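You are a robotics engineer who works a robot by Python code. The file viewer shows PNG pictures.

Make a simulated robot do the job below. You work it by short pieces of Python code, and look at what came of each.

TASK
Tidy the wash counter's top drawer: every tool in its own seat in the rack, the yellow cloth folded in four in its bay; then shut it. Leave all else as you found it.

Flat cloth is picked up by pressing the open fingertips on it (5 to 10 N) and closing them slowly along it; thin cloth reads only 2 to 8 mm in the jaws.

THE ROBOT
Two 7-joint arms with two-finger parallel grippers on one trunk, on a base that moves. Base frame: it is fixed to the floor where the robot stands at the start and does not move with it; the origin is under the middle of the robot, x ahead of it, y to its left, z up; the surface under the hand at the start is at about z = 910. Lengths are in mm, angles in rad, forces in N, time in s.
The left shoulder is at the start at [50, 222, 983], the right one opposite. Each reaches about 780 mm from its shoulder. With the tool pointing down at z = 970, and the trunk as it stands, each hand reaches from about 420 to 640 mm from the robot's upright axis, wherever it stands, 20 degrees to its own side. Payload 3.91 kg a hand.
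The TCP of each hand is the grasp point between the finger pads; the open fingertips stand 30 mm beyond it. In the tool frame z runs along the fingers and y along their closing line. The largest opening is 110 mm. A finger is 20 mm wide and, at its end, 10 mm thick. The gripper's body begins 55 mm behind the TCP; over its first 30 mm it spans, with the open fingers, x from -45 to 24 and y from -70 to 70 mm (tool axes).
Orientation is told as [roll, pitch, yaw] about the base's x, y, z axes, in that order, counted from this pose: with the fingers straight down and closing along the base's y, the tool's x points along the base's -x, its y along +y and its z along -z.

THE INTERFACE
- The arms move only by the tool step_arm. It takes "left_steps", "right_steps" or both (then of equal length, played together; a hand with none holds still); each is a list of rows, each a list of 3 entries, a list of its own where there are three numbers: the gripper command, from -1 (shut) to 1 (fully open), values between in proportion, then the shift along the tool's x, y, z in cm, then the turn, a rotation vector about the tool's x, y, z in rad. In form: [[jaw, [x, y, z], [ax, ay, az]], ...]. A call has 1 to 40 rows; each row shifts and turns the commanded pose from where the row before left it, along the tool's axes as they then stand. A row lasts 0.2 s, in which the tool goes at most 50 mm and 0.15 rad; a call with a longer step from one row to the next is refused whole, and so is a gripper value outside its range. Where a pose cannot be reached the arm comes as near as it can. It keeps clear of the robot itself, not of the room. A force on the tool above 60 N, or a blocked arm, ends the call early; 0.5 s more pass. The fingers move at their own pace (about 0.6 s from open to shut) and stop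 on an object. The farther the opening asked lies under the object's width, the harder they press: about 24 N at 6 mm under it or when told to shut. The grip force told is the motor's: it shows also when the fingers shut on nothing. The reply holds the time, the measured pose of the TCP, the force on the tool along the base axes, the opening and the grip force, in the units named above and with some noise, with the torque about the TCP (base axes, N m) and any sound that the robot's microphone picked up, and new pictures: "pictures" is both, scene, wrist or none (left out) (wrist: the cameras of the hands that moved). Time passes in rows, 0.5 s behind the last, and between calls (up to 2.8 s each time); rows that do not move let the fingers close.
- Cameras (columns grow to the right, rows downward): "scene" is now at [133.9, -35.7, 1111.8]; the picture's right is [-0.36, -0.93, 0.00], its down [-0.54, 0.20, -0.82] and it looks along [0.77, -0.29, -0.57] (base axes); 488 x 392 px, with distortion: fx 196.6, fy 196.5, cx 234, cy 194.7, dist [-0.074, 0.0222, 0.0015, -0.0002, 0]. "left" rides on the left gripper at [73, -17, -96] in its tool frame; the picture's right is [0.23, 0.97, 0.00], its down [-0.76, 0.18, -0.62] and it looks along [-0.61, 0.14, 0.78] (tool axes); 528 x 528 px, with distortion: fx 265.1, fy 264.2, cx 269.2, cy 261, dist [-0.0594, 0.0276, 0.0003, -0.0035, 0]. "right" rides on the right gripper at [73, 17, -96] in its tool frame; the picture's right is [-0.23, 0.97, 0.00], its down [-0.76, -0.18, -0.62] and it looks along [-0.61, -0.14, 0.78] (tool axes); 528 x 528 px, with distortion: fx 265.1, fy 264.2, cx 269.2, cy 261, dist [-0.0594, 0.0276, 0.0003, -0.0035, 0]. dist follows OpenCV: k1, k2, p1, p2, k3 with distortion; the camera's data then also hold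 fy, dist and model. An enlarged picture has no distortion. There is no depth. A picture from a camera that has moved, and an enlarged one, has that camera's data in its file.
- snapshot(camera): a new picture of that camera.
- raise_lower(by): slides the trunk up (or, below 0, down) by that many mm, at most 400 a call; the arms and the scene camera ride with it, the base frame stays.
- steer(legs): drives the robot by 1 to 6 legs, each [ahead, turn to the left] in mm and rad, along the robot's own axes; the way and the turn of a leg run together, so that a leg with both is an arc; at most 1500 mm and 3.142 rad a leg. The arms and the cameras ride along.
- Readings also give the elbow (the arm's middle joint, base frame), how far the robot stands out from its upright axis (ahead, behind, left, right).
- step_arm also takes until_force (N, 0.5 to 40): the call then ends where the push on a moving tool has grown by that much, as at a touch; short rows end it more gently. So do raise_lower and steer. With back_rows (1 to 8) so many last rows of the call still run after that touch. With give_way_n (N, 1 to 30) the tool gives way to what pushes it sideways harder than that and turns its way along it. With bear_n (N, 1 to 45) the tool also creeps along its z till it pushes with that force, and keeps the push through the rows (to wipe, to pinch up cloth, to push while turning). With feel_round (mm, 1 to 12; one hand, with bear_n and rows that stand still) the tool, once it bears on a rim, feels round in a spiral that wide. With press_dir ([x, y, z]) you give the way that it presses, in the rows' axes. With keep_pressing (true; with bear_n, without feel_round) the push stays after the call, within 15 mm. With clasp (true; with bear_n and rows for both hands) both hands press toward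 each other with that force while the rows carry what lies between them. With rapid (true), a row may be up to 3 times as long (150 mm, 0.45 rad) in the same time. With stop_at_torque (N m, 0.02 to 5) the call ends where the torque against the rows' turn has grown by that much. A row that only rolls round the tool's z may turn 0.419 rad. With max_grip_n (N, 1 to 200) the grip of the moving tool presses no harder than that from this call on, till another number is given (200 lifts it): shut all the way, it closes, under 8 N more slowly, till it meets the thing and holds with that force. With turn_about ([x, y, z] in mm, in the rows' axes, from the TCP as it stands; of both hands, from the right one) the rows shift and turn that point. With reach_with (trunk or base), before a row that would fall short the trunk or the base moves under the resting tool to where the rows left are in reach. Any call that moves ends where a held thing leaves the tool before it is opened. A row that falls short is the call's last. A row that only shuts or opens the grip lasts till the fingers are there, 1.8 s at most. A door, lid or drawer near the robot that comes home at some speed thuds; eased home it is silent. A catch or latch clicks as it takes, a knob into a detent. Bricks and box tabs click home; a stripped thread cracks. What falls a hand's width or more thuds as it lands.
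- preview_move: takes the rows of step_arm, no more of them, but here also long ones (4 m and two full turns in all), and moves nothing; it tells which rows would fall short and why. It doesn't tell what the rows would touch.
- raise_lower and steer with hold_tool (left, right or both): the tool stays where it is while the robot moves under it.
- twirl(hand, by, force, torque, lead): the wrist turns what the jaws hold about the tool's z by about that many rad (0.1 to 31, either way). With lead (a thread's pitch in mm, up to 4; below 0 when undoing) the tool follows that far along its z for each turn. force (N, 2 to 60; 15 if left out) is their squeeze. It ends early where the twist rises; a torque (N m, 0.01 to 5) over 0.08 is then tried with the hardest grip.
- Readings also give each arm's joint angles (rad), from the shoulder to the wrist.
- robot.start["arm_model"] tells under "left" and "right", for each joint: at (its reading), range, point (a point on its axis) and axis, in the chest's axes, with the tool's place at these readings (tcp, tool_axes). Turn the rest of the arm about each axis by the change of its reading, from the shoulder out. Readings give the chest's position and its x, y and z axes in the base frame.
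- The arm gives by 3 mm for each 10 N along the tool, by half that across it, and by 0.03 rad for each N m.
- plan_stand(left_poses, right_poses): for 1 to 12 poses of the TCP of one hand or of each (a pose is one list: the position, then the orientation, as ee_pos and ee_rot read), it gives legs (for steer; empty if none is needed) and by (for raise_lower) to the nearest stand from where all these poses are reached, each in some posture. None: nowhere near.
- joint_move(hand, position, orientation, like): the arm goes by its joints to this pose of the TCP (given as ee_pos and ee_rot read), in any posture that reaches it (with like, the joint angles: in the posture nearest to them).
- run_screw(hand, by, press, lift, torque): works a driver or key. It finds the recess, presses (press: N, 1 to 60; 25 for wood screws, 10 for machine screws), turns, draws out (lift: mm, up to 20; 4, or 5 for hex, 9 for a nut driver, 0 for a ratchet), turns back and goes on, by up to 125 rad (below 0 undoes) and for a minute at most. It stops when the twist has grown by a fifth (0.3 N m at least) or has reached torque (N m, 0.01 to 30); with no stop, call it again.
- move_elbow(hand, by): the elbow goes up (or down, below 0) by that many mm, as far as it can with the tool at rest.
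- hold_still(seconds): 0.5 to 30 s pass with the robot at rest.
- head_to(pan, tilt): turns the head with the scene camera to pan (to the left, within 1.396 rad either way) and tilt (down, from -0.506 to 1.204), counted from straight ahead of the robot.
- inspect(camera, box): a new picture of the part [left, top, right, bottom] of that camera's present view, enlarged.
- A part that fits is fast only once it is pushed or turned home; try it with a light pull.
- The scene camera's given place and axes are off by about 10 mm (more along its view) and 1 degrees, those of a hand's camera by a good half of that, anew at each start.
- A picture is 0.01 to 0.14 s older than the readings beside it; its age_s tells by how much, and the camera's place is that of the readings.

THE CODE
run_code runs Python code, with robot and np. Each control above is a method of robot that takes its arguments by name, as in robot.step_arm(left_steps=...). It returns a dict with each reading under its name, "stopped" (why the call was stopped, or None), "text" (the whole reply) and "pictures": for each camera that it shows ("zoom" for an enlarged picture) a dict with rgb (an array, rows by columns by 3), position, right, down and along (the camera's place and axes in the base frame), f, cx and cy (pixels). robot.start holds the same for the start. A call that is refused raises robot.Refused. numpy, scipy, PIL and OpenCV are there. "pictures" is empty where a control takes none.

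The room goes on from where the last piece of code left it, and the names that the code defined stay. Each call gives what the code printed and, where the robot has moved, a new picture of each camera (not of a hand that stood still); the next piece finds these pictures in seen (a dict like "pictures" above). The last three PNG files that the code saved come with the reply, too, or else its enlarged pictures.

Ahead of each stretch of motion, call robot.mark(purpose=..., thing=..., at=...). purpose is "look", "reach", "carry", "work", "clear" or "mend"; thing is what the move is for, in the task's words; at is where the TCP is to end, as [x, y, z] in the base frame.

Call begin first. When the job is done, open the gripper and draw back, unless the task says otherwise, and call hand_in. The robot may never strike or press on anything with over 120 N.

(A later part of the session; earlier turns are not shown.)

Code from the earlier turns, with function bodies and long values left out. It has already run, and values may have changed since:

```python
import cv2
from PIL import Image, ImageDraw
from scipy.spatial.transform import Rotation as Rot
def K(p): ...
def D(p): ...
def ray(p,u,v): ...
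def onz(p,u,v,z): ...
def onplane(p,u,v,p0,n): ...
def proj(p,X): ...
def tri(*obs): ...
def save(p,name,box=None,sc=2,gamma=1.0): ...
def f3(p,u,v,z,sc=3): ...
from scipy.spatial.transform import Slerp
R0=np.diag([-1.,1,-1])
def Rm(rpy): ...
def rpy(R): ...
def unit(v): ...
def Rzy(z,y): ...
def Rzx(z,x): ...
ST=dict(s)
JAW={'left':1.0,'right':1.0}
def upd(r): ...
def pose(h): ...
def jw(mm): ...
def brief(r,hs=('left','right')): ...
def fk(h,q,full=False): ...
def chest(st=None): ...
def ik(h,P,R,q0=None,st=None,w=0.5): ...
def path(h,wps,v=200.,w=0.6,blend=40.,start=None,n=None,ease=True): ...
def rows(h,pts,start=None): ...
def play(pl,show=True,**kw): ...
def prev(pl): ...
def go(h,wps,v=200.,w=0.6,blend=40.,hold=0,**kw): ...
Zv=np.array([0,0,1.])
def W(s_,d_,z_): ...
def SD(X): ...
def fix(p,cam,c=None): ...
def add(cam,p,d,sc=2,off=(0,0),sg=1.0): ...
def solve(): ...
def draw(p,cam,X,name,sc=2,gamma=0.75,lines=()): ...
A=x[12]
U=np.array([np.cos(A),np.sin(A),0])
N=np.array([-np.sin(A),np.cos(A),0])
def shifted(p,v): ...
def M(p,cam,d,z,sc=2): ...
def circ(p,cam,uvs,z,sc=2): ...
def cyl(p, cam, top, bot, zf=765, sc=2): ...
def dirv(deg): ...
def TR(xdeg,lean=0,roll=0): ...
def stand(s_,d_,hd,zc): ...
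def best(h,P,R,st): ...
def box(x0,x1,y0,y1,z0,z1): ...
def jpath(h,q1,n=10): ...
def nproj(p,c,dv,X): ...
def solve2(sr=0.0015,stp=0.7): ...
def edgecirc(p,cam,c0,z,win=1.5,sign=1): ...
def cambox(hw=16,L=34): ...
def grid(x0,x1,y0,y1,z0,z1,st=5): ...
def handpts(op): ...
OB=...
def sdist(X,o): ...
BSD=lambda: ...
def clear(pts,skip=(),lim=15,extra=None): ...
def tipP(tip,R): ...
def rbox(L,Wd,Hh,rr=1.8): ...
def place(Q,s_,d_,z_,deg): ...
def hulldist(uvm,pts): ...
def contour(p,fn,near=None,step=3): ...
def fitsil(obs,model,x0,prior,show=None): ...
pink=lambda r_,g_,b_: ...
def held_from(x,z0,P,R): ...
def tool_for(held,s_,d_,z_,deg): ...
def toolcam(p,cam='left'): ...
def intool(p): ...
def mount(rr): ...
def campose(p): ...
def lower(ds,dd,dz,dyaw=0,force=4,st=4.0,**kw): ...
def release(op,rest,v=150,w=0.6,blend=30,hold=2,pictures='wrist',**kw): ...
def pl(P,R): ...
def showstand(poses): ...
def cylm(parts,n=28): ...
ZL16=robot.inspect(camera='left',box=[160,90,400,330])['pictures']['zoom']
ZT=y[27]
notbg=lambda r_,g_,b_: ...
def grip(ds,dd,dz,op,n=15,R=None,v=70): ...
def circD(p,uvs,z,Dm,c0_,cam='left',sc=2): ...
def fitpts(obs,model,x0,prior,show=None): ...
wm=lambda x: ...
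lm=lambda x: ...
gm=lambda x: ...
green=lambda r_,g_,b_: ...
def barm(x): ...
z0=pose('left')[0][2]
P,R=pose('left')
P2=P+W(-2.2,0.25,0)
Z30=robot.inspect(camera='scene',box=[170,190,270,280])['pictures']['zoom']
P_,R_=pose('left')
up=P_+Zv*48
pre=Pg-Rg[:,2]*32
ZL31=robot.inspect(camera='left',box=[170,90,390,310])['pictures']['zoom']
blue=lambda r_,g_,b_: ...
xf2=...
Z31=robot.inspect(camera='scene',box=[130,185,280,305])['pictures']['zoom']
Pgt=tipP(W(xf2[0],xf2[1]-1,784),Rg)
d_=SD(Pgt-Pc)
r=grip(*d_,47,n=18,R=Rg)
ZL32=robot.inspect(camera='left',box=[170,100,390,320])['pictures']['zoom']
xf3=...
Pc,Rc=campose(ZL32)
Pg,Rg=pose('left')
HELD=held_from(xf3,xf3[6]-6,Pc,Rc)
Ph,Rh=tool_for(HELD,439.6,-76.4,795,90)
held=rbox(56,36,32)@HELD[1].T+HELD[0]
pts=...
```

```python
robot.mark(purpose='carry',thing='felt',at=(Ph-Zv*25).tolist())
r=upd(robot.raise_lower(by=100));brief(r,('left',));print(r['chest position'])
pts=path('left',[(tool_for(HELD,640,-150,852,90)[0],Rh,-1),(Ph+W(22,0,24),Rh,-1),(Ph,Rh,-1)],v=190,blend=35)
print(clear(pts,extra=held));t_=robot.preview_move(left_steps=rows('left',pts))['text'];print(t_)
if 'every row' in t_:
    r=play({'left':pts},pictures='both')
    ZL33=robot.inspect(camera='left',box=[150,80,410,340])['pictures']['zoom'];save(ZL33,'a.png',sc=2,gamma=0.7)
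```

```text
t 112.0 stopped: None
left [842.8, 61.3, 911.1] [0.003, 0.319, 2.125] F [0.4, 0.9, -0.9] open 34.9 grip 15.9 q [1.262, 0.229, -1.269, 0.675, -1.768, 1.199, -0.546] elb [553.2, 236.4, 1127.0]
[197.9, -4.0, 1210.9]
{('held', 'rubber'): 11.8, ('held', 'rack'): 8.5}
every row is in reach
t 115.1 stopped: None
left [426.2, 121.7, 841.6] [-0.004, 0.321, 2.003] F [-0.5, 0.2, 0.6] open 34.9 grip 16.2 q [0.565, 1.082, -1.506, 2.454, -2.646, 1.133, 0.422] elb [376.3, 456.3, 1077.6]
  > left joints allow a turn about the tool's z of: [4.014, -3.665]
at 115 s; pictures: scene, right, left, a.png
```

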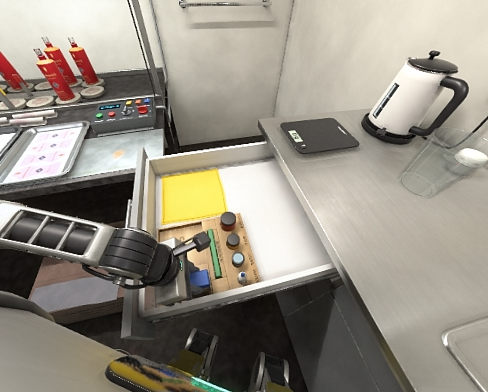

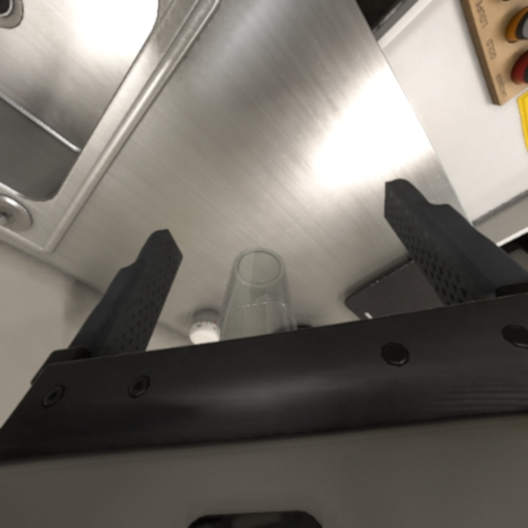

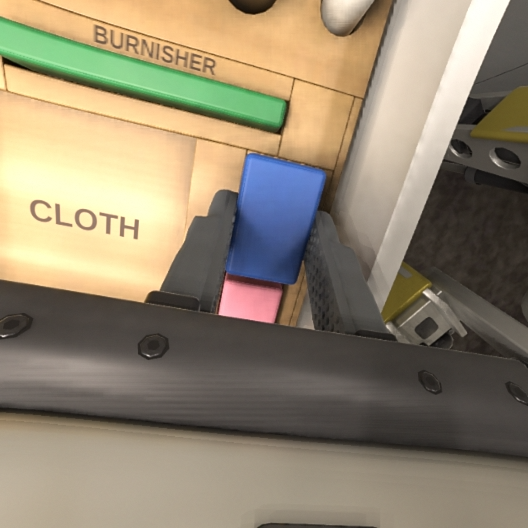

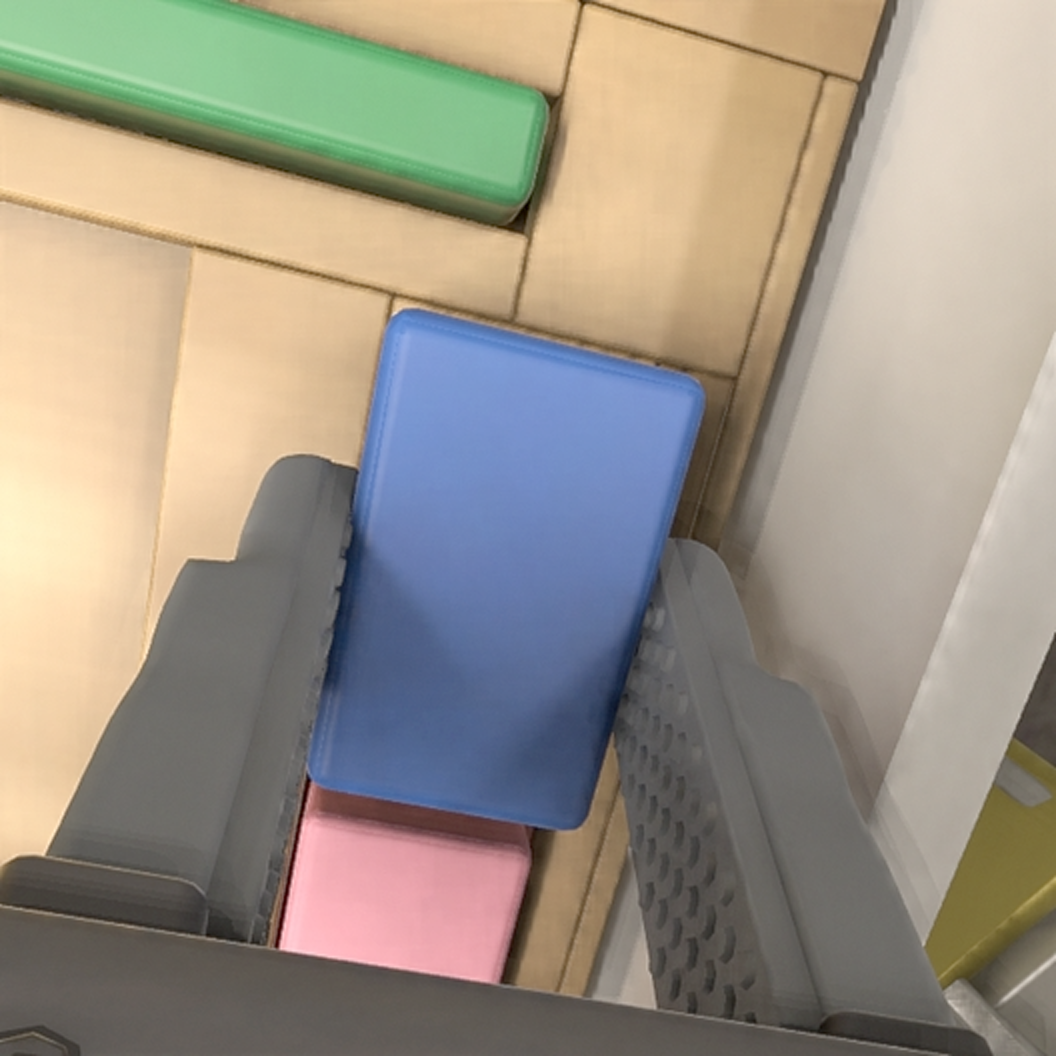

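```python
Pc,Rc=campose(ZL33);ft=SD(Pc+Rc@HELD[0]);print(ft)
xf4=fitsil([(ZL33,'left',contour(ZL33,blue),1)],lambda x:place(rbox(x[3],x[4],x[5],2.2),x[0],x[1],ft[2]+6,x[2]),[439.6,-76.4,90,56.3,36.6,26],[9,9,9,.3,.3,0.01])
M(ZL33,'left',{'j5':(514,320),'j4':(584,2),'bay_nb':(191,248),'seatfar':(393,296),'seatnear':(657,365),'rim':(735,377),'rim2':(560,990),'bay2':(145,650)},ZT)
Z33=robot.inspect(camera='scene',box=[170,250,240,306])['pictures']['zoom'];save(Z33,'b.png',sc=2,gamma=0.7)
Z33c=robot.inspect(camera='scene',box=[145,155,245,235])['pictures']['zoom'];save(Z33c,'c.png',sc=2,gamma=1.2)
```

```text
[440.2 -79.4 795. ]
[439.64, -79.23, 90.33, 56.42, 36.66, 26.0] [0.61]
j5 [ 441.1 -110.7  785.2]; j4 [ 441.1 -150.2  785.2]; bay_nb [ 486.6 -109.6  785.2]; seatfar [ 458.5 -109.9  785.2]; seatnear [ 419.2 -109.4  785.2]; rim [ 407.4 -110.4  785.2]; rim2 [406.9  -3.6 785.2]; bay2 [486.  -51.6 785.2];
at 115 s; pictures: b.png, c.png
```

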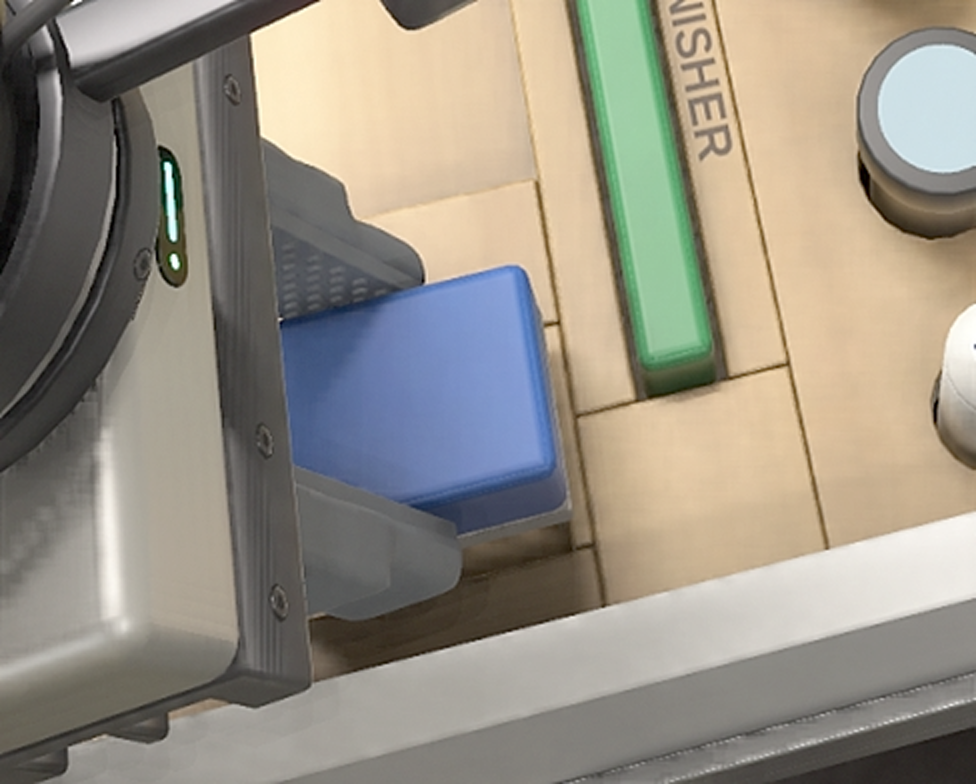

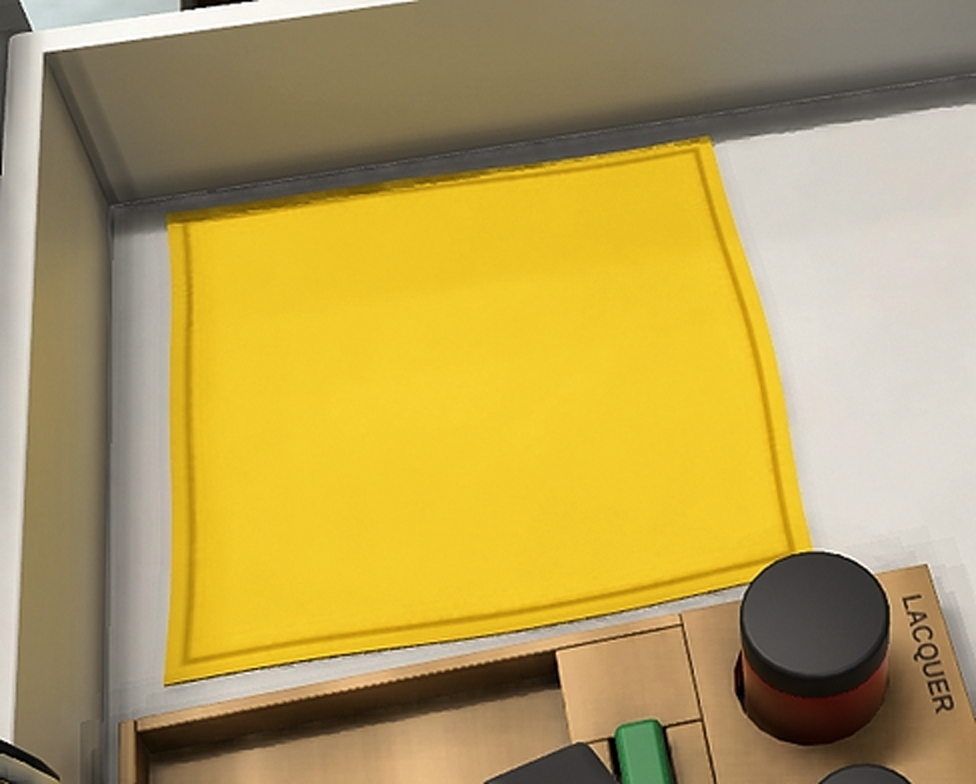

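```python
M(Z33,'scene',{'corner':(572,519)},795);M(Z33,'scene',{'seat':(573,551),'j5':(577,415)},ZT)
z0=pose('left')[0][2]
P,R=pose('left');P2=P+W(-0.7,2.5,0)
pts=[(P2-Zv*dz,R,-1.0) for dz in (1.5,4.5,8,12,16,20,24,28)]
r=play({'left':pts},until_force=4,pictures='both')
print('down',z0-pose('left')[0][2],Pc[2]-campose(r['pictures']['left'])[0][2])
Z34=robot.inspect(camera='scene',box=[170,250,240,306])['pictures']['zoom'];save(Z34,'b.png',sc=2,gamma=0.7)
```

```text
corner [ 422.2 -106.9  795. ]; 
seat [ 419.4 -105.9  785.2]; j5 [ 441.7 -110.3  785.2]; 
t 117.3 stopped: stopped in row 8 (left hand): the force on the tool changed by as much as was asked; the commanded pose now lies on the row's line, as far along as the tool got
left [425.2, 124.2, 820.0] [-0.004, 0.321, 2.002] F [-0.1, -0.4, 1.4] open 34.9 grip 16.6 q [0.552, 1.072, -1.553, 2.391, -2.698, 1.07, 0.429] elb [373.1, 454.5, 1073.5]
  > left joints allow a turn about the tool's z of: [4.014, -3.665]
  > stopped in row 8 (left hand): the force on the tool changed by as much as was asked; the commanded pose now lies on the row's line, as far along as the tool got
down 21.600000000000023 22.18600209316139
at 117 s; pictures: scene, left, b.png
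```

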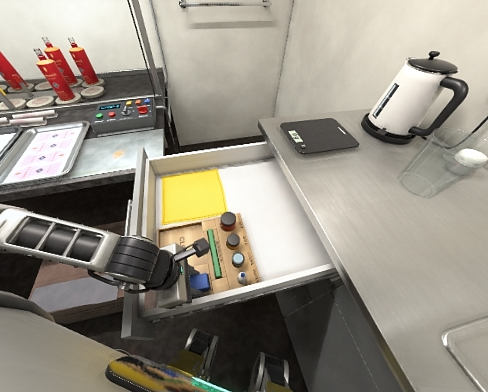

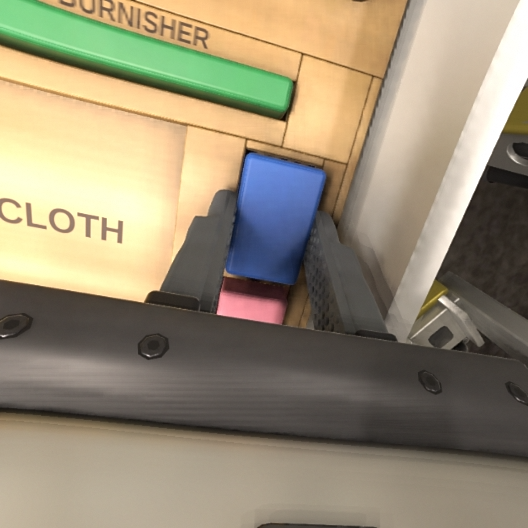

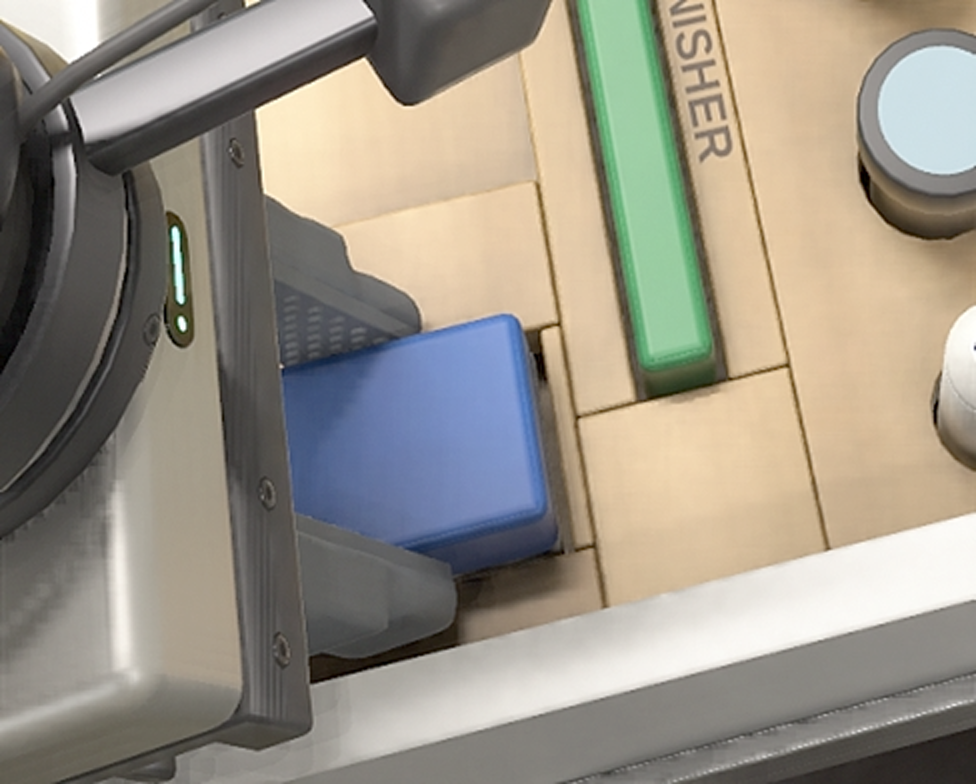

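```python
def topview(p,cam,z,s0=600,s1=880,d0=-260,d1=50,k=3.2,gamma=1.0):
    ss=np.linspace(s1,s0,int((s1-s0)*k));dd=np.linspace(d1,d0,int((d1-d0)*k));Dg,Sg=np.meshgrid(dd,ss)
    X=Sg[...,None]*U+Dg[...,None]*N+z*Zv;q=fix(p,cam);q['_B']=np.stack([q['right'],q['down'],q['along']],1)
    uv=nproj(q,np.zeros(6),np.zeros(6),X.reshape(-1,3)).reshape(*Sg.shape,2).astype(np.float32)
    im=cv2.remap(p['rgb'],uv[...,0],uv[...,1],cv2.INTER_CUBIC);im=(255*(im/255.)**gamma).astype(np.uint8)
    for s_ in range(int(np.ceil(s0/50))*50,int(s1)+1,50):
        v=int((s1-s_)*k);cv2.putText(im,str(s_),(2,v),0,0.45,(255,0,0),1)
        for d_ in range(int(np.ceil(d0/50))*50,int(d1)+1,50):
            u=int((d1-d_)*k);cv2.drawMarker(im,(u,v),(0,0,255),cv2.MARKER_CROSS,7,1);cv2.putText(im,str(d_),(u,12),0,0.45,(255,0,0),1)
    return im
Image.fromarray(topview(Z33c,'scene',766.5)).save('a.png')
Image.fromarray(topview(ZL16,'left',766.5,620,860,-240,-140,6)).save('b.png')
M(Z33c,'scene',{'ff':(167,214),'fb':(712,137),'nf':(164,686),'fmid':(440,175),'nmid':(480,636),'frontmid':(170,440),'backmid':(772,340),'wall':(440,165),'wallc':(112,208)},766.5)
```

```text
ff [848.7   8.2 766.5]; fb [ 844.8 -201.9  766.5]; nf [639.7  11.5 766.5]; fmid [847.  -94.8 766.5]; nmid [635.6 -86.9 766.5]; frontmid [738.2   8.4 766.5]; backmid [ 736.4 -203.6  766.5]; wall [852.6 -95.4 766.5]; wallc [856.5  28.4 766.5];
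at 117 s; pictures: a.png, b.png
```

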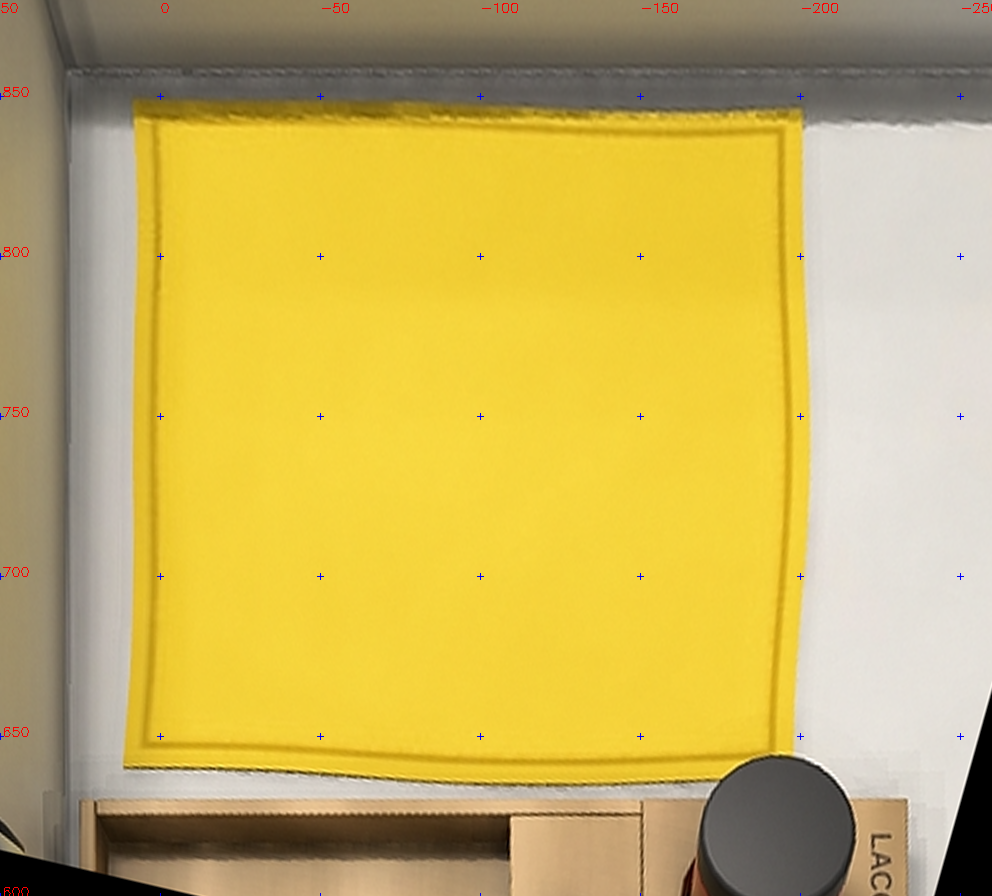

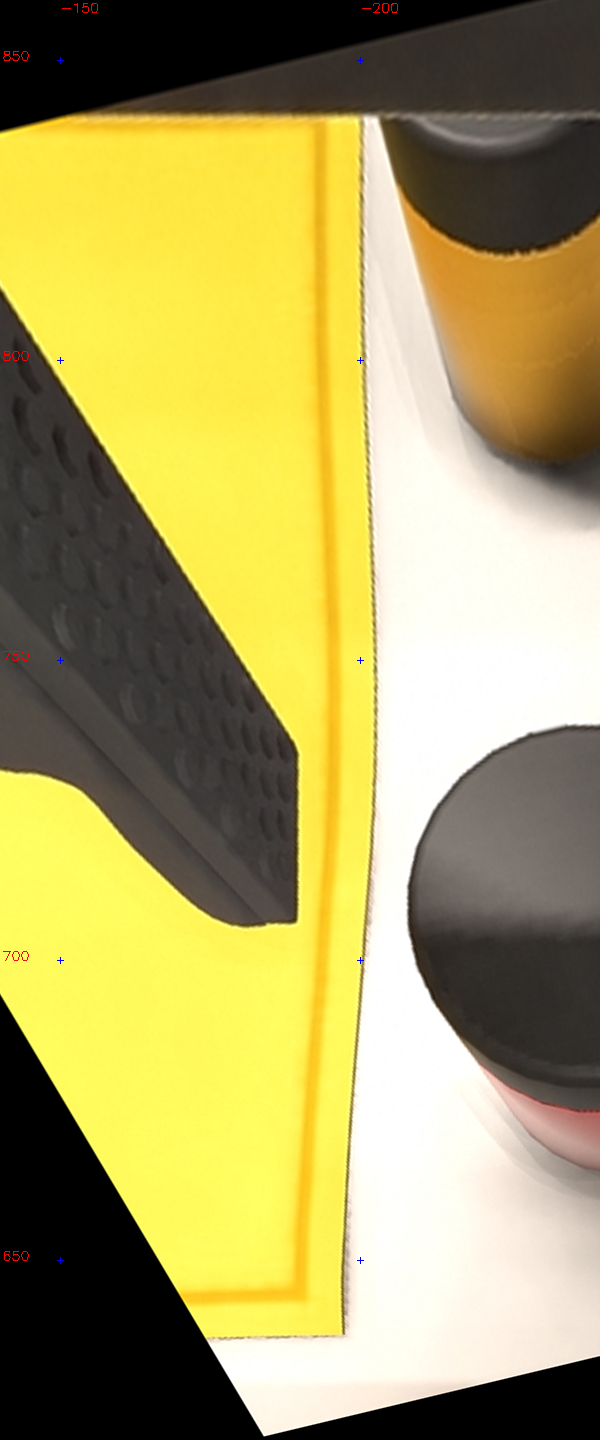

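```python
OB['far']=('b',859,873,-470,45,740,841);OB['felt2']=('b',421,458,-105,-48,770,802)
st=stand(240,-87,0,1085)
def foldR(lean): return Rot.from_rotvec(-N*np.radians(lean)).as_matrix()@TR(90)
print(SD(-foldR(30)[:,2]))
for h,d_,q in (('left',-4,[1.3,0.3,-1.4,0.8,-1.7,1.4,2.6]),('right',-188,[1.3,0.3,-1.4,0.8,-1.7,1.4,-0.5])):
    for s_,z_,ln in [(815,830,0),(821,767,0),(790,805,10),(750,840,20),(710,815,30),(672,778,35),(672,778,45)]:
        R=foldR(ln);P=tipP(W(s_,d_,z_),R);q,e,er,el=ik(h,P,R,q,st)
        print(h,s_,np.round(q,2).tolist(),round(e,1),SD(el),clear([(P,R,jw(30 if ln==0 else 4))],skip=('floor',)))
```

```text
[-0.5  0.   0.9]
left 815 [1.45, 0.18, -1.46, 0.9, -1.72, 1.57, 2.29] 0.0 [ 584.4  169.8 1052.5] {}
left 821 [1.36, 0.13, -1.49, 0.77, -1.76, 1.46, 2.22] 0.0 [ 581.3  152.8 1023.5] {('tip', 'far'): 12.5, ('finger', 'far'): 5.0, ('body', 'far'): 11.0, ('body', 'frontin'): 14.2}
left 790 [1.38, 0.36, -1.49, 1.32, -1.89, 1.44, 2.54] 0.0 [ 571.   220.8 1033.2] {}
left 750 [1.4, 0.5, -1.49, 1.73, -2.04, 1.48, 2.8] 0.0 [ 557.5  259.8 1041.9] {}
left 710 [1.2, 0.56, -1.44, 2.0, -2.4, 1.55, 2.97] 0.0 [535.6 277.3 993.2] {}
left 672 [0.91, 0.57, -1.36, 2.13, -2.74, 1.63, 2.97] 0.0 [498.3 279.2 927.5] {('body', 'frontin'): 9.0, ('cam', 'front'): -4.2}
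left 672 [0.9, 0.6, -1.4, 2.17, -2.83, 1.59, 2.97] 8.3 [494.2 286.3 928.7] {('finger', 'rack'): 12.2, ('body', 'frontin'): 9.0, ('body', 'rack'): 11.3, ('cam', 'front'): -8.9, ('wrist', 'front'): 12.0}
right 815 [1.45, 0.23, -1.45, 0.94, -1.72, 1.57, -0.87] 0.0 [ 582.3 -358.8 1052.2] {}
right 821 [1.36, 0.18, -1.49, 0.82, -1.76, 1.46, -0.93] 0.0 [ 579.9 -342.6 1023.3] {('tip', 'far'): 12.5, ('finger', 'far'): 5.0, ('body', 'far'): 11.0}
right 790 [1.38, 0.41, -1.48, 1.35, -1.89, 1.44, -0.62] 0.0 [ 566.3 -408.9 1033.3] {}
right 750 [1.4, 0.55, -1.48, 1.75, -2.04, 1.47, -0.37] 0.0 [ 550.2 -448.4 1041.7] {}
right 710 [1.3, 0.63, -1.55, 2.03, -2.35, 1.46, -0.13] 0.0 [ 533.3 -468.6 1018.8] {}
right 672 [1.19, 0.65, -1.65, 2.17, -2.61, 1.49, 0.03] 0.0 [ 520.3 -473.7  990.8] {('finger', 'lacq2'): 7.4, ('body', 'lacq2'): -6.1}
right 672 [1.3, 0.61, -1.91, 2.21, -2.83, 1.49, 0.26] 0.0 [ 533.3 -465.4 1011.6] {('finger', 'rack'): 12.2, ('finger', 'lacq2'): -3.7, ('body', 'rack'): 11.3, ('body', 'lacq2'): -13.9, ('body', 'gold2'): 8.3, ('conn', 'lacq2'): 5.9}
at 117 s; pictures: none, as the robot has not moved
```

```python
P_,R_=pose('left');JAW['left']=jw(43)
tgt=W(590,-90,1035)
pts=[(P_+Zv*0.7,R_,jw(43))]*2+path('left',[(P_+W(6,0,42),None,None),(W(500,-70,925),TR(290,-8),jw(30)),(tgt,TR(325),jw(28))],v=200,w=0.68,blend=30,start=(P_+Zv*0.7,R_))
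print(clear(pts[2:]));t_=robot.preview_move(left_steps=rows('left',pts))['text'];print(t_)
if 'every row' in t_:
    robot.mark(purpose='clear',thing='felt',at=tgt.tolist())
    r=play({'left':pts},pictures='both')
    Z35=robot.inspect(camera='scene',box=[145,205,275,315])['pictures']['zoom'];save(Z35,'b.png',sc=2,gamma=0.8)
```

```text
{('tip', 'felt2'): 6.6, ('finger', 'near'): 9.5}
every row is in reach
t 118.8 stopped: None
left [445.3, 130.6, 873.8] [0.009, 0.278, 2.077] F [-0.1, -0.7, -0.7] open 39.0 grip 0.0 q [0.672, 1.107, -1.445, 2.508, -2.468, 1.234, 0.461] elb [387.4, 458.8, 1093.9]
  > left hand out of reach, approached as far as the arm can: row 5 (row 5: joint 4 at its end (1 is at the shoulder); short by 18.0 mm and 0.087 rad)
  > left joints allow a turn about the tool's z of: [4.014, -3.665]
at 119 s; pictures: scene, left, b.png
```

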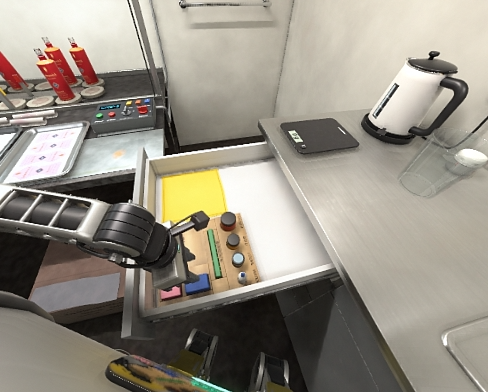

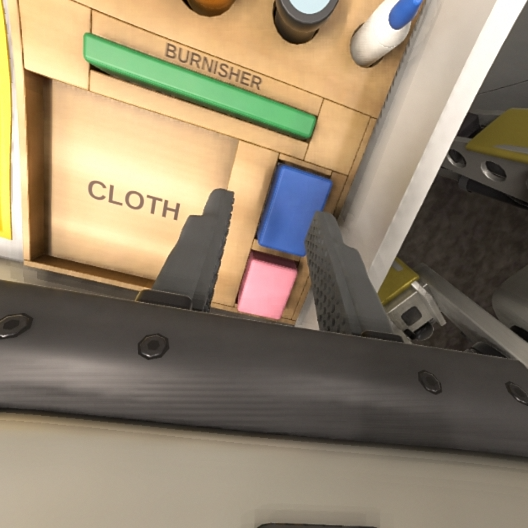

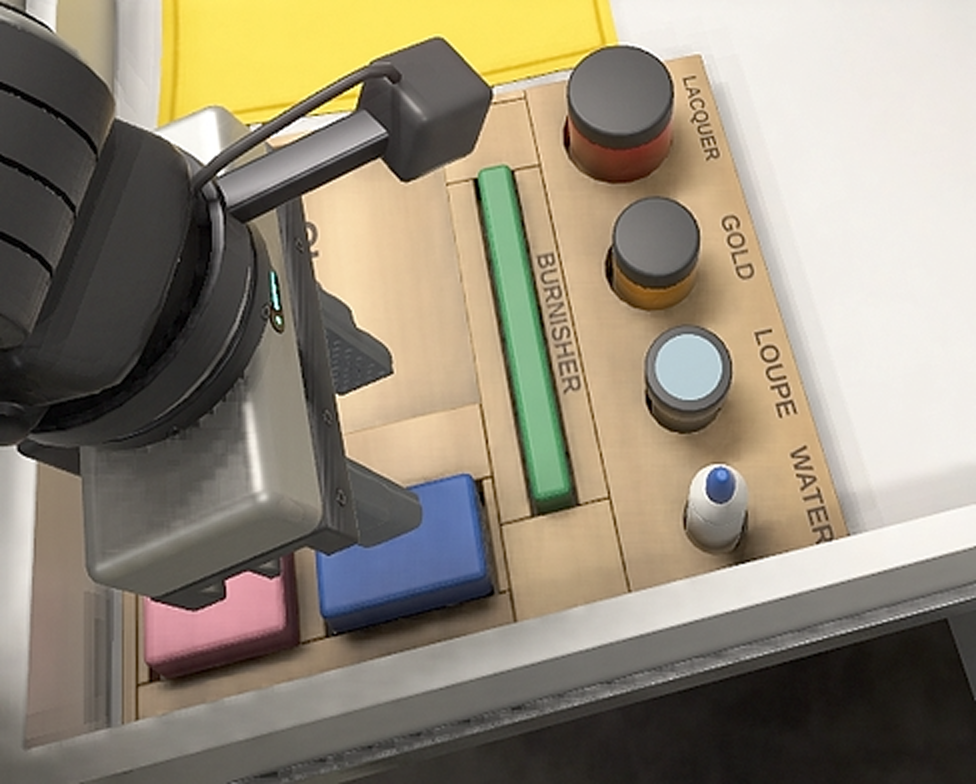

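```python
JAW['left']=jw(39)
pts=path('left',[(W(530,-85,905),TR(288,-8),jw(30)),(tgt,TR(325),jw(28))],v=200,w=0.68,blend=40)
print(clear(pts));t_=robot.preview_move(left_steps=rows('left',pts))['text'];print(t_)
if 'every row' in t_:
    robot.mark(purpose='clear',thing='felt',at=tgt.tolist())
    r=play({'left':pts},pictures='wrist');print(SD(pose('left')[0]))
```

```text
{}
every row is in reach
t 121.1 stopped: None
left [573.5, 166.0, 1035.4] [-0.002, 0.001, 2.963] F [0.0, 0.0, -0.2] open 28.1 grip 0.0 q [1.232, 0.946, -1.126, 2.168, -1.642, 1.819, 1.082] elb [469.5, 425.2, 1156.3]
  > left joints allow a turn about the tool's z of: [4.014, -1.92]
[ 590.4  -88.8 1035.4]
at 121 s; pictures: scene, left
```

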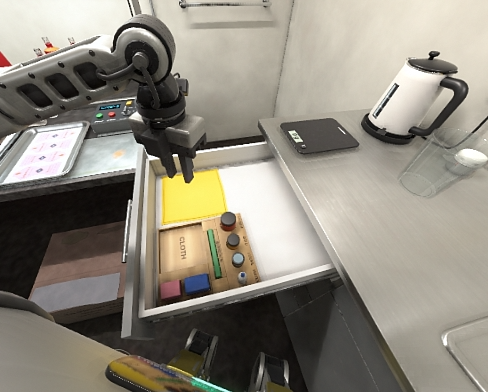

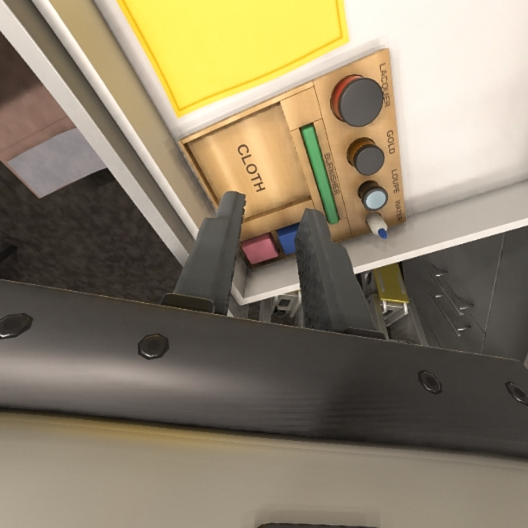

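```python
robot.mark(purpose='reach',thing='yellow cloth',at=W(821,-4,797).tolist())
x_,y_,th=ST['robot x, y, heading']
r=upd(robot.steer(legs=[[0,float(A-th-0.04)],[60,0.04]]));brief(r);x_,y_,th=r['robot x, y, heading'];print(SD([x_,y_,0]),np.degrees(th-A),SD(pose('left')[0]),SD(pose('right')[0]))
```

```text
t 126.3 stopped: stopped in leg 1: the robot was blocked (trunk on something outside, left, 0.73 m up); the commanded pose is now the measured one
left [557.0, 198.4, 1035.7] [-0.001, -0.001, 3.054] F [0.2, 0.2, 0.0] open 28.1 grip 0.1 q [1.23, 0.946, -1.126, 2.168, -1.644, 1.819, 1.08] elb [429.1, 449.4, 1155.8]
right [562.2, -295.4, 1203.5] [0.0, 0.0, 0.0] F [-0.3, 0.6, -0.1] open 110.2 grip 0.1 q [1.894, 1.114, -1.325, 1.918, -1.227, 2.012, -2.239] elb [389.7, -483.3, 1262.9]
  > the trunk leant on something, up to 35 N
  > stops so far: 1
  > stopped in leg 1: the robot was blocked (trunk on something outside, left, 0.73 m up); the commanded pose is now the measured one
[175.5 -88.5   0. ] -24.86523674369857 [ 588.9  -52.4 1035.7] [ 387.4 -503.3 1203.5]
at 126 s; pictures: scene, right, left
```

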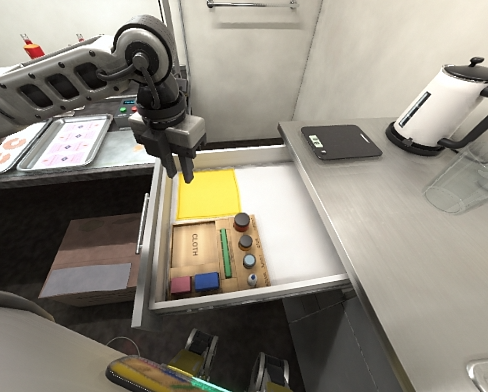

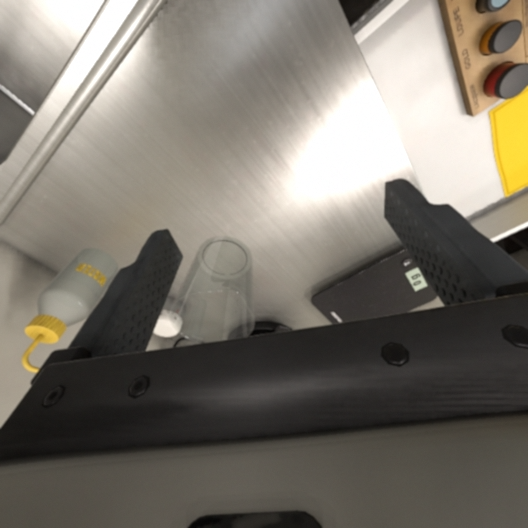

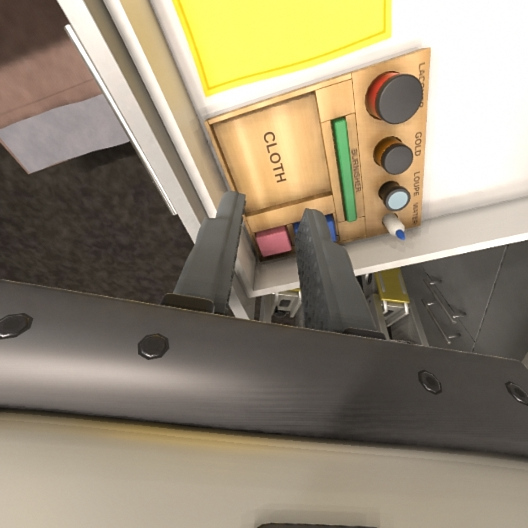

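```python
print(ST['stands out'],ST['chest position'],ST['robot x, y, heading'])
Z36=robot.inspect(camera='scene',box=[130,150,290,330])['pictures']['zoom']
Image.fromarray(topview(Z36,'scene',785.2,390,880,-260,80,2)).save('a.png')
def probe(h,yr,zrel,xdeg,x0=330,x1=60,R=None):
    c,C=chest();Rr=(C@Rot.from_euler('z',np.radians(xdeg-180)).as_matrix()@R0) if R is None else C@R
    P0,R0_=pose(h);Pa=c+C@[x0,yr,zrel]
    mid=Slerp([0,1],Rot.from_matrix([R0_,Rr]))
    pts=[(P0+(Pa-P0)*k/4,mid(k/4).as_matrix(),-1.0) for k in range(1,5)]+[(c+C@[xx,yr,zrel],Rr,-1.0) for xx in np.arange(x0-10,x1-1,-10)]
    t=robot.preview_move(**{h+'_steps':rows(h,pts)})['text'];print(h,yr,zrel,xdeg,'(row5 = x',x0-10,')',t[:230])
for zr in (-250,-330,-400,-480,-560):
    probe('left',130,zr,270)
```

```text
[460.0, 293.0, 520.0, 547.0] [197.0, -4.4, 1210.3] [196.4, -7.1, -0.003]
left 130 -250 270 (row5 = x 320 ) left hand would fall short: row 14, 15, 16, 17, 18, 19, 20, 21, 22, 23, 24, 25, 26, 27, 28, 29, 30, 31 (row 14: joint 4 at its end (1 is at the shoulder); short by 11.0 mm and 0.0 rad; the last pose is in reach with the trunk move
left 130 -330 270 (row5 = x 320 ) left hand would fall short: row 19, 20, 21, 22, 23, 24, 25, 26, 27, 28, 29, 30, 31 (row 19: joint 4 at its end (1 is at the shoulder); short by 11.0 mm and 0.0 rad; no clear posture reaches the last pose from here; it does with th
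left 130 -400 270 (row5 = x 320 ) left hand would fall short: row 22, 23, 24, 25, 26, 27, 28, 29, 30, 31 (row 22: the arm would meet the robot's body; short by 9.0 mm and 0.0 rad; no clear posture reaches the last pose from here; it does with the base -100.0 mm ah
left 130 -480 270 (row5 = x 320 ) left hand would fall short: row 19, 20, 21, 22, 23, 24, 25, 26, 27, 28, 29, 30, 31 (row 19: the arm would meet the robot's body; short by 6.0 mm and 0.0 rad; no clear posture reaches the last pose from here; it does with the base 
left 130 -560 270 (row5 = x 320 ) left hand would fall short: row 16, 17, 18, 19, 20, 21, 22, 23, 24, 25, 26, 27, 28, 29, 30, 31 (row 16: the arm would meet the robot's body; short by 4.0 mm and 0.0 rad; no clear posture reaches the last pose from here; it does wi
at 126 s; pictures: scene, a.png
```

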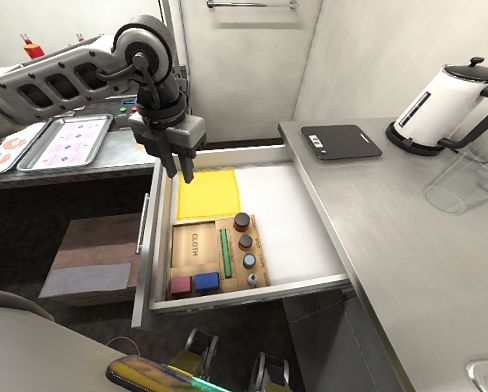

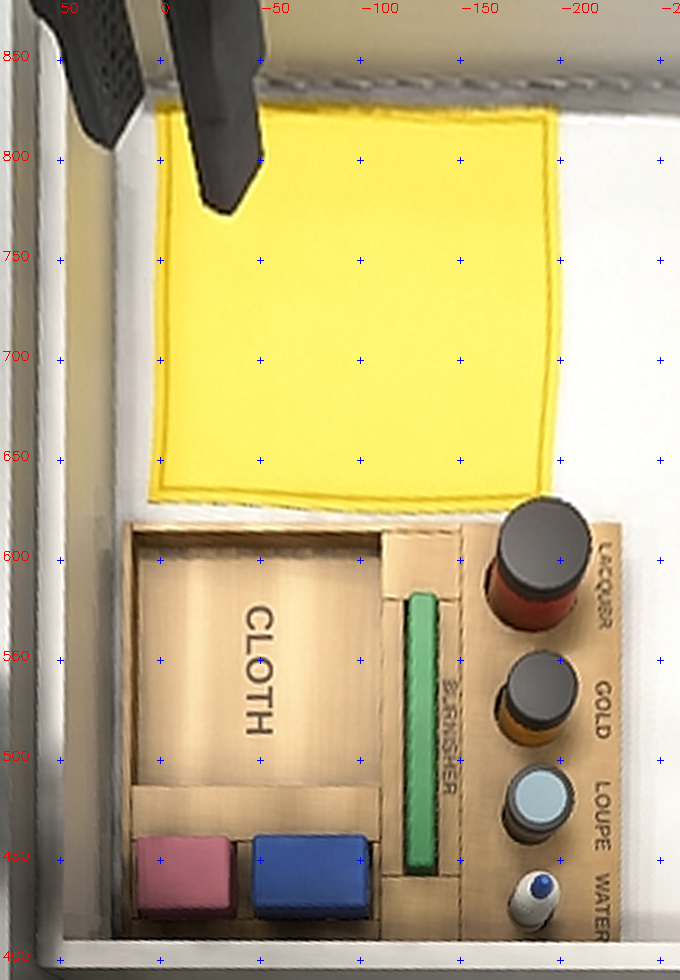

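```python
import re
def probe2(h,yr,zrel,R,x0=320,x1=50,st=10):
    c,C=chest();Rr=C@R;P0,R0_=pose(h);Pa=c+C@[x0,yr,zrel]-Rr[:,2]*30
    mid=Slerp([0,1],Rot.from_matrix([R0_,Rr]));xs=np.arange(x0-st,x1-1,-st)
    pts=[(P0+(Pa-P0)*k/4,mid(k/4).as_matrix(),-1.0) for k in range(1,5)]+[(c+C@[xx,yr,zrel]-Rr[:,2]*30,Rr,-1.0) for xx in xs]
    t=robot.preview_move(**{h+'_steps':rows(h,pts)})['text'];m=re.search(r'\(row (\d+): ([^;]*); short by ([\d.]+) mm',t)
    if not m: return 'free'
    k=int(m.group(1));return (None if k<5 else round(xs[k-5]+float(m.group(3))),m.group(2)[:22])
def Rtip(z,y): return Rzy(z,y)
for yr in (130,60,0):
    for zr in (-180,-240,-300,-360,-420,-480,-540):
        out=[probe2('left',yr,zr,R) for R in (Rzx([-0.6,-0.55,-0.58],[-0.5,0.8,0]),Rzx([-0.55,-0.8,-0.2],[0,0,1]),Rzx([-0.65,0,-0.76],[0,-1,0]))]
        print(yr,zr,out)
```

```text
130 -180 [(132, 'joint 4, 7 at its end '), (124, 'the arm would meet the'), (120, 'the arm would meet the')]
130 -240 [(122, 'the arm would meet the'), (124, 'the arm would meet the'), (122, 'the arm would meet the')]
130 -300 [(122, 'the arm would meet the'), (124, 'the arm would meet the'), (122, 'the arm would meet the')]
130 -360 [(122, 'the arm would meet the'), (124, 'the arm would meet the'), (122, 'the arm would meet the')]
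130 -420 [(122, 'the arm would meet the'), (124, 'the arm would meet the'), (122, 'the arm would meet the')]
130 -480 [(174, 'the arm would meet the'), (None, 'the arm is stretched'), (176, 'the arm would meet the')]
130 -540 [(175, 'the arm would meet the'), (None, 'the arm is stretched'), (176, 'the arm would meet the')]
60 -180 [(130, 'joint 4, 7 at its end '), (124, 'the arm would meet the'), (120, 'the arm would meet the')]
60 -240 [(123, 'the arm would meet the'), (124, 'the arm would meet the'), (122, 'the arm would meet the')]
60 -300 [(122, 'the arm would meet the'), (124, 'the arm would meet the'), (122, 'the arm would meet the')]
60 -360 [(122, 'the arm would meet the'), (124, 'the arm would meet the'), (122, 'the arm would meet the')]
60 -420 [(122, 'the arm would meet the'), (124, 'the arm would meet the'), (122, 'the arm would meet the')]
60 -480 [(174, 'the arm would meet the'), (177, 'the arm would meet the'), (176, 'the arm would meet the')]
60 -540 [(176, 'the arm would meet the'), (None, 'the arm is stretched'), (176, 'the arm would meet the')]
0 -180 [(120, 'the arm would meet the'), (124, 'the arm would meet the'), (122, 'the arm would meet the')]
0 -240 [(123, 'the arm would meet the'), (124, 'the arm would meet the'), (122, 'the arm would meet the')]
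0 -300 [(123, 'the arm would meet the'), (124, 'the arm would meet the'), (122, 'the arm would meet the')]
0 -360 [(122, 'the arm would meet the'), (124, 'the arm would meet the'), (122, 'the arm would meet the')]
0 -420 [(123, 'the arm would meet the'), (124, 'the arm would meet the'), (122, 'the arm would meet the')]
0 -480 [(174, 'the arm would meet the'), (177, 'the arm would meet the'), (176, 'the arm would meet the')]
0 -540 [(176, 'the arm would meet the'), (None, 'the arm is stretched'), (None, 'the arm is stretched')]
at 126 s; pictures: scene
```

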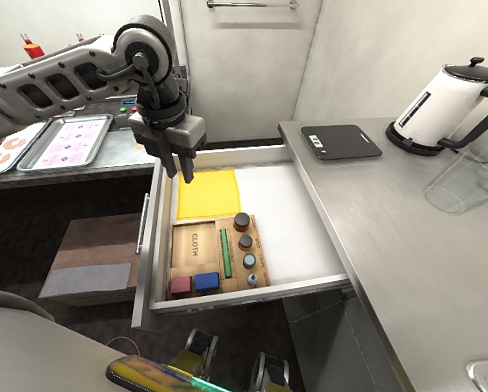

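```python
R_a=Rzx([-0.65,0,-0.76],[0,-1,0]);R_b=Rzx([-0.55,-0.8,-0.2],[0,0,1])
for zr in (-200,-300,-400,-500):
    print(zr,[(yr,probe2('left',yr,zr,R_b if zr>-450 else Rzx([-0.5,-0.6,-0.62],[-0.5,0.8,0]),x1=20)) for yr in (150,170,190,210,230)])
print([(zr,probe2('left',60,zr,R_b)) for zr in (-435,-450,-465)])
```

```text
-200 [(150, (92, 'the arm would meet the')), (170, (82, 'the arm would meet the')), (190, 'free'), (210, 'free'), (230, 'free')]
-300 [(150, (91, 'the arm would meet the')), (170, (82, 'the arm would meet the')), (190, 'free'), (210, 'free'), (230, 'free')]
-400 [(150, (94, 'the arm would meet the')), (170, (82, 'the arm would meet the')), (190, 'free'), (210, 'free'), (230, 'free')]
-500 [(150, (176, 'the arm would meet the')), (170, (176, 'the arm would meet the')), (190, (175, 'the arm would meet the')), (210, 'free'), (230, 'free')]
[(-435, (124, 'the arm would meet the')), (-450, (116, 'the arm would meet the')), (-465, (176, 'the arm would meet the'))]
at 126 s; pictures: scene
```

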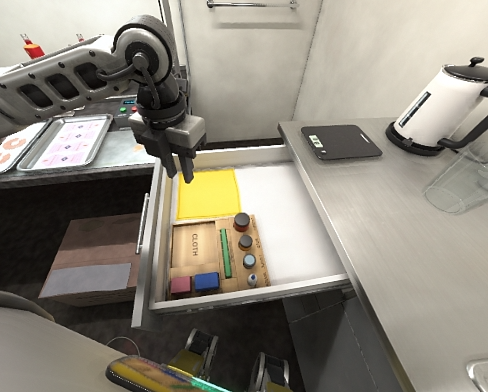

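```python
robot.mark(purpose='mend',thing='stand at the drawer for the yellow cloth',at=W(589,-52,900).tolist())
r=upd(robot.raise_lower(by=-135));brief(r);print(r['chest position'])
if r['stopped'] is None:
    robot.mark(purpose='reach',thing='yellow cloth',at=W(821,-4,797).tolist())
    x_,y_,th=ST['robot x, y, heading']
    r=upd(robot.steer(legs=[[0,float(A-th)],[43,0]],hold_tool='left'));brief(r);x_,y_,th=r['robot x, y, heading'];print(SD([x_,y_,0]),np.degrees(th-A),SD(r['chest position']),SD(pose('left')[0]),SD(pose('right')[0]))
```

```text
t 128.7 stopped: None
left [556.8, 198.4, 900.4] [0.001, -0.001, 3.052] F [0.2, 0.0, 0.0] open 28.1 grip 0.0 q [1.222, 0.942, -1.121, 2.168, -1.649, 1.819, 1.079] elb [426.6, 445.9, 1023.8]
right [561.9, -294.6, 1068.6] [0.002, 0.0, -0.002] F [0.8, 0.1, 0.3] open 110.2 grip 0.0 q [1.885, 1.114, -1.318, 1.92, -1.23, 2.014, -2.239] elb [388.7, -483.6, 1129.9]
  > stops so far: 1
[197.6, -4.7, 1079.0]
t 134.0 stopped: None
left [557.2, 198.2, 898.9] [-0.001, 0.0, 3.049] F [0.8, -0.2, -0.9] open 28.1 grip 0.0 q [1.316, 0.36, -1.258, 1.916, -1.726, 1.857, 0.974] elb [407.3, 431.4, 1011.7]
right [689.8, -98.0, 1066.7] [0.001, 0.002, 0.43] F [0.2, -0.4, 0.5] open 110.2 grip 0.0 q [1.874, 1.114, -1.309, 1.922, -1.232, 2.016, -2.236] elb [610.4, -343.6, 1125.8]
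  > stops so far: 1
[218.8 -86.3   0. ] -0.17075577356008986 [ 221.3  -87.4 1078.1] [589.  -52.7 898.9] [ 585.8 -377.2 1066.7]
at 134 s; pictures: scene, right, left
```

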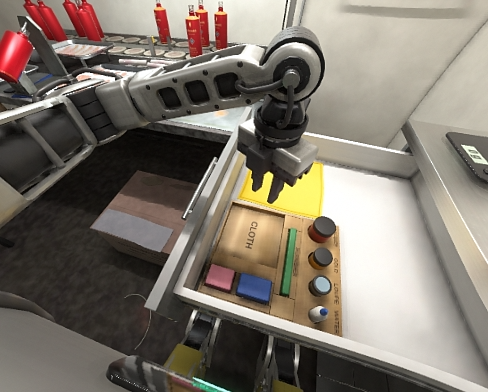

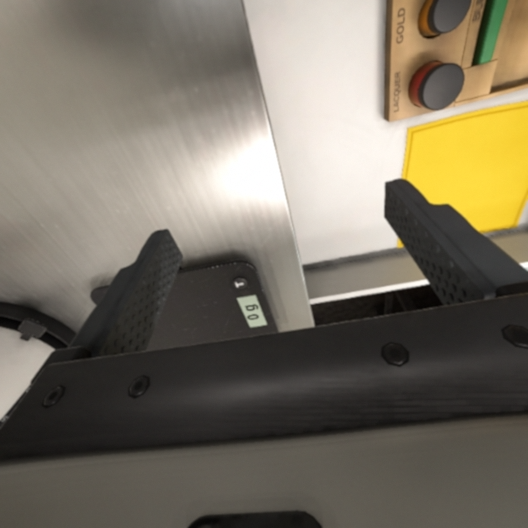

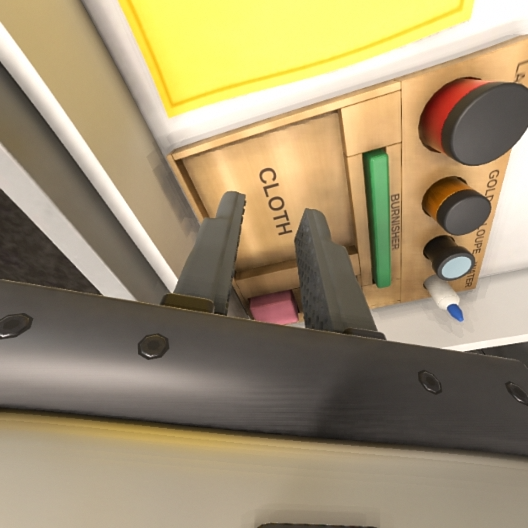

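```python
r=upd(robot.head_to(pan=-0.03,tilt=0.72))
Z37=robot.inspect(camera='scene',box=[150,130,330,300])['pictures']['zoom']
Image.fromarray(topview(Z37,'scene',766.5)).save('a.png')
Rl=TR(88);Rr_=TR(90)
hl=tipP(W(818,-6,800),Rl);hr=tipP(W(818,-187,800),Rr_)
n=17
pL=path('left',[(W(770,-10,885),Slerp([0,1],Rot.from_matrix([pose('left')[1],Rl]))(0.85).as_matrix(),jw(28)),(hl,Rl,jw(28))],v=160,w=0.7,blend=50,n=21)
pR=path('right',[(W(745,-215,915),Slerp([0,1],Rot.from_matrix([pose('right')[1],Rr_]))(0.9).as_matrix(),jw(28)),(hr,Rr_,jw(28))],v=160,w=0.7,blend=50,n=21)
print(clear(pL),clear(pR));prev({'left':pL,'right':pR})
```

```text
{('finger', 'far'): 8.6} {('finger', 'far'): 9.0}
21 rows: every row is in reach
at 135 s; pictures: scene, a.png
```

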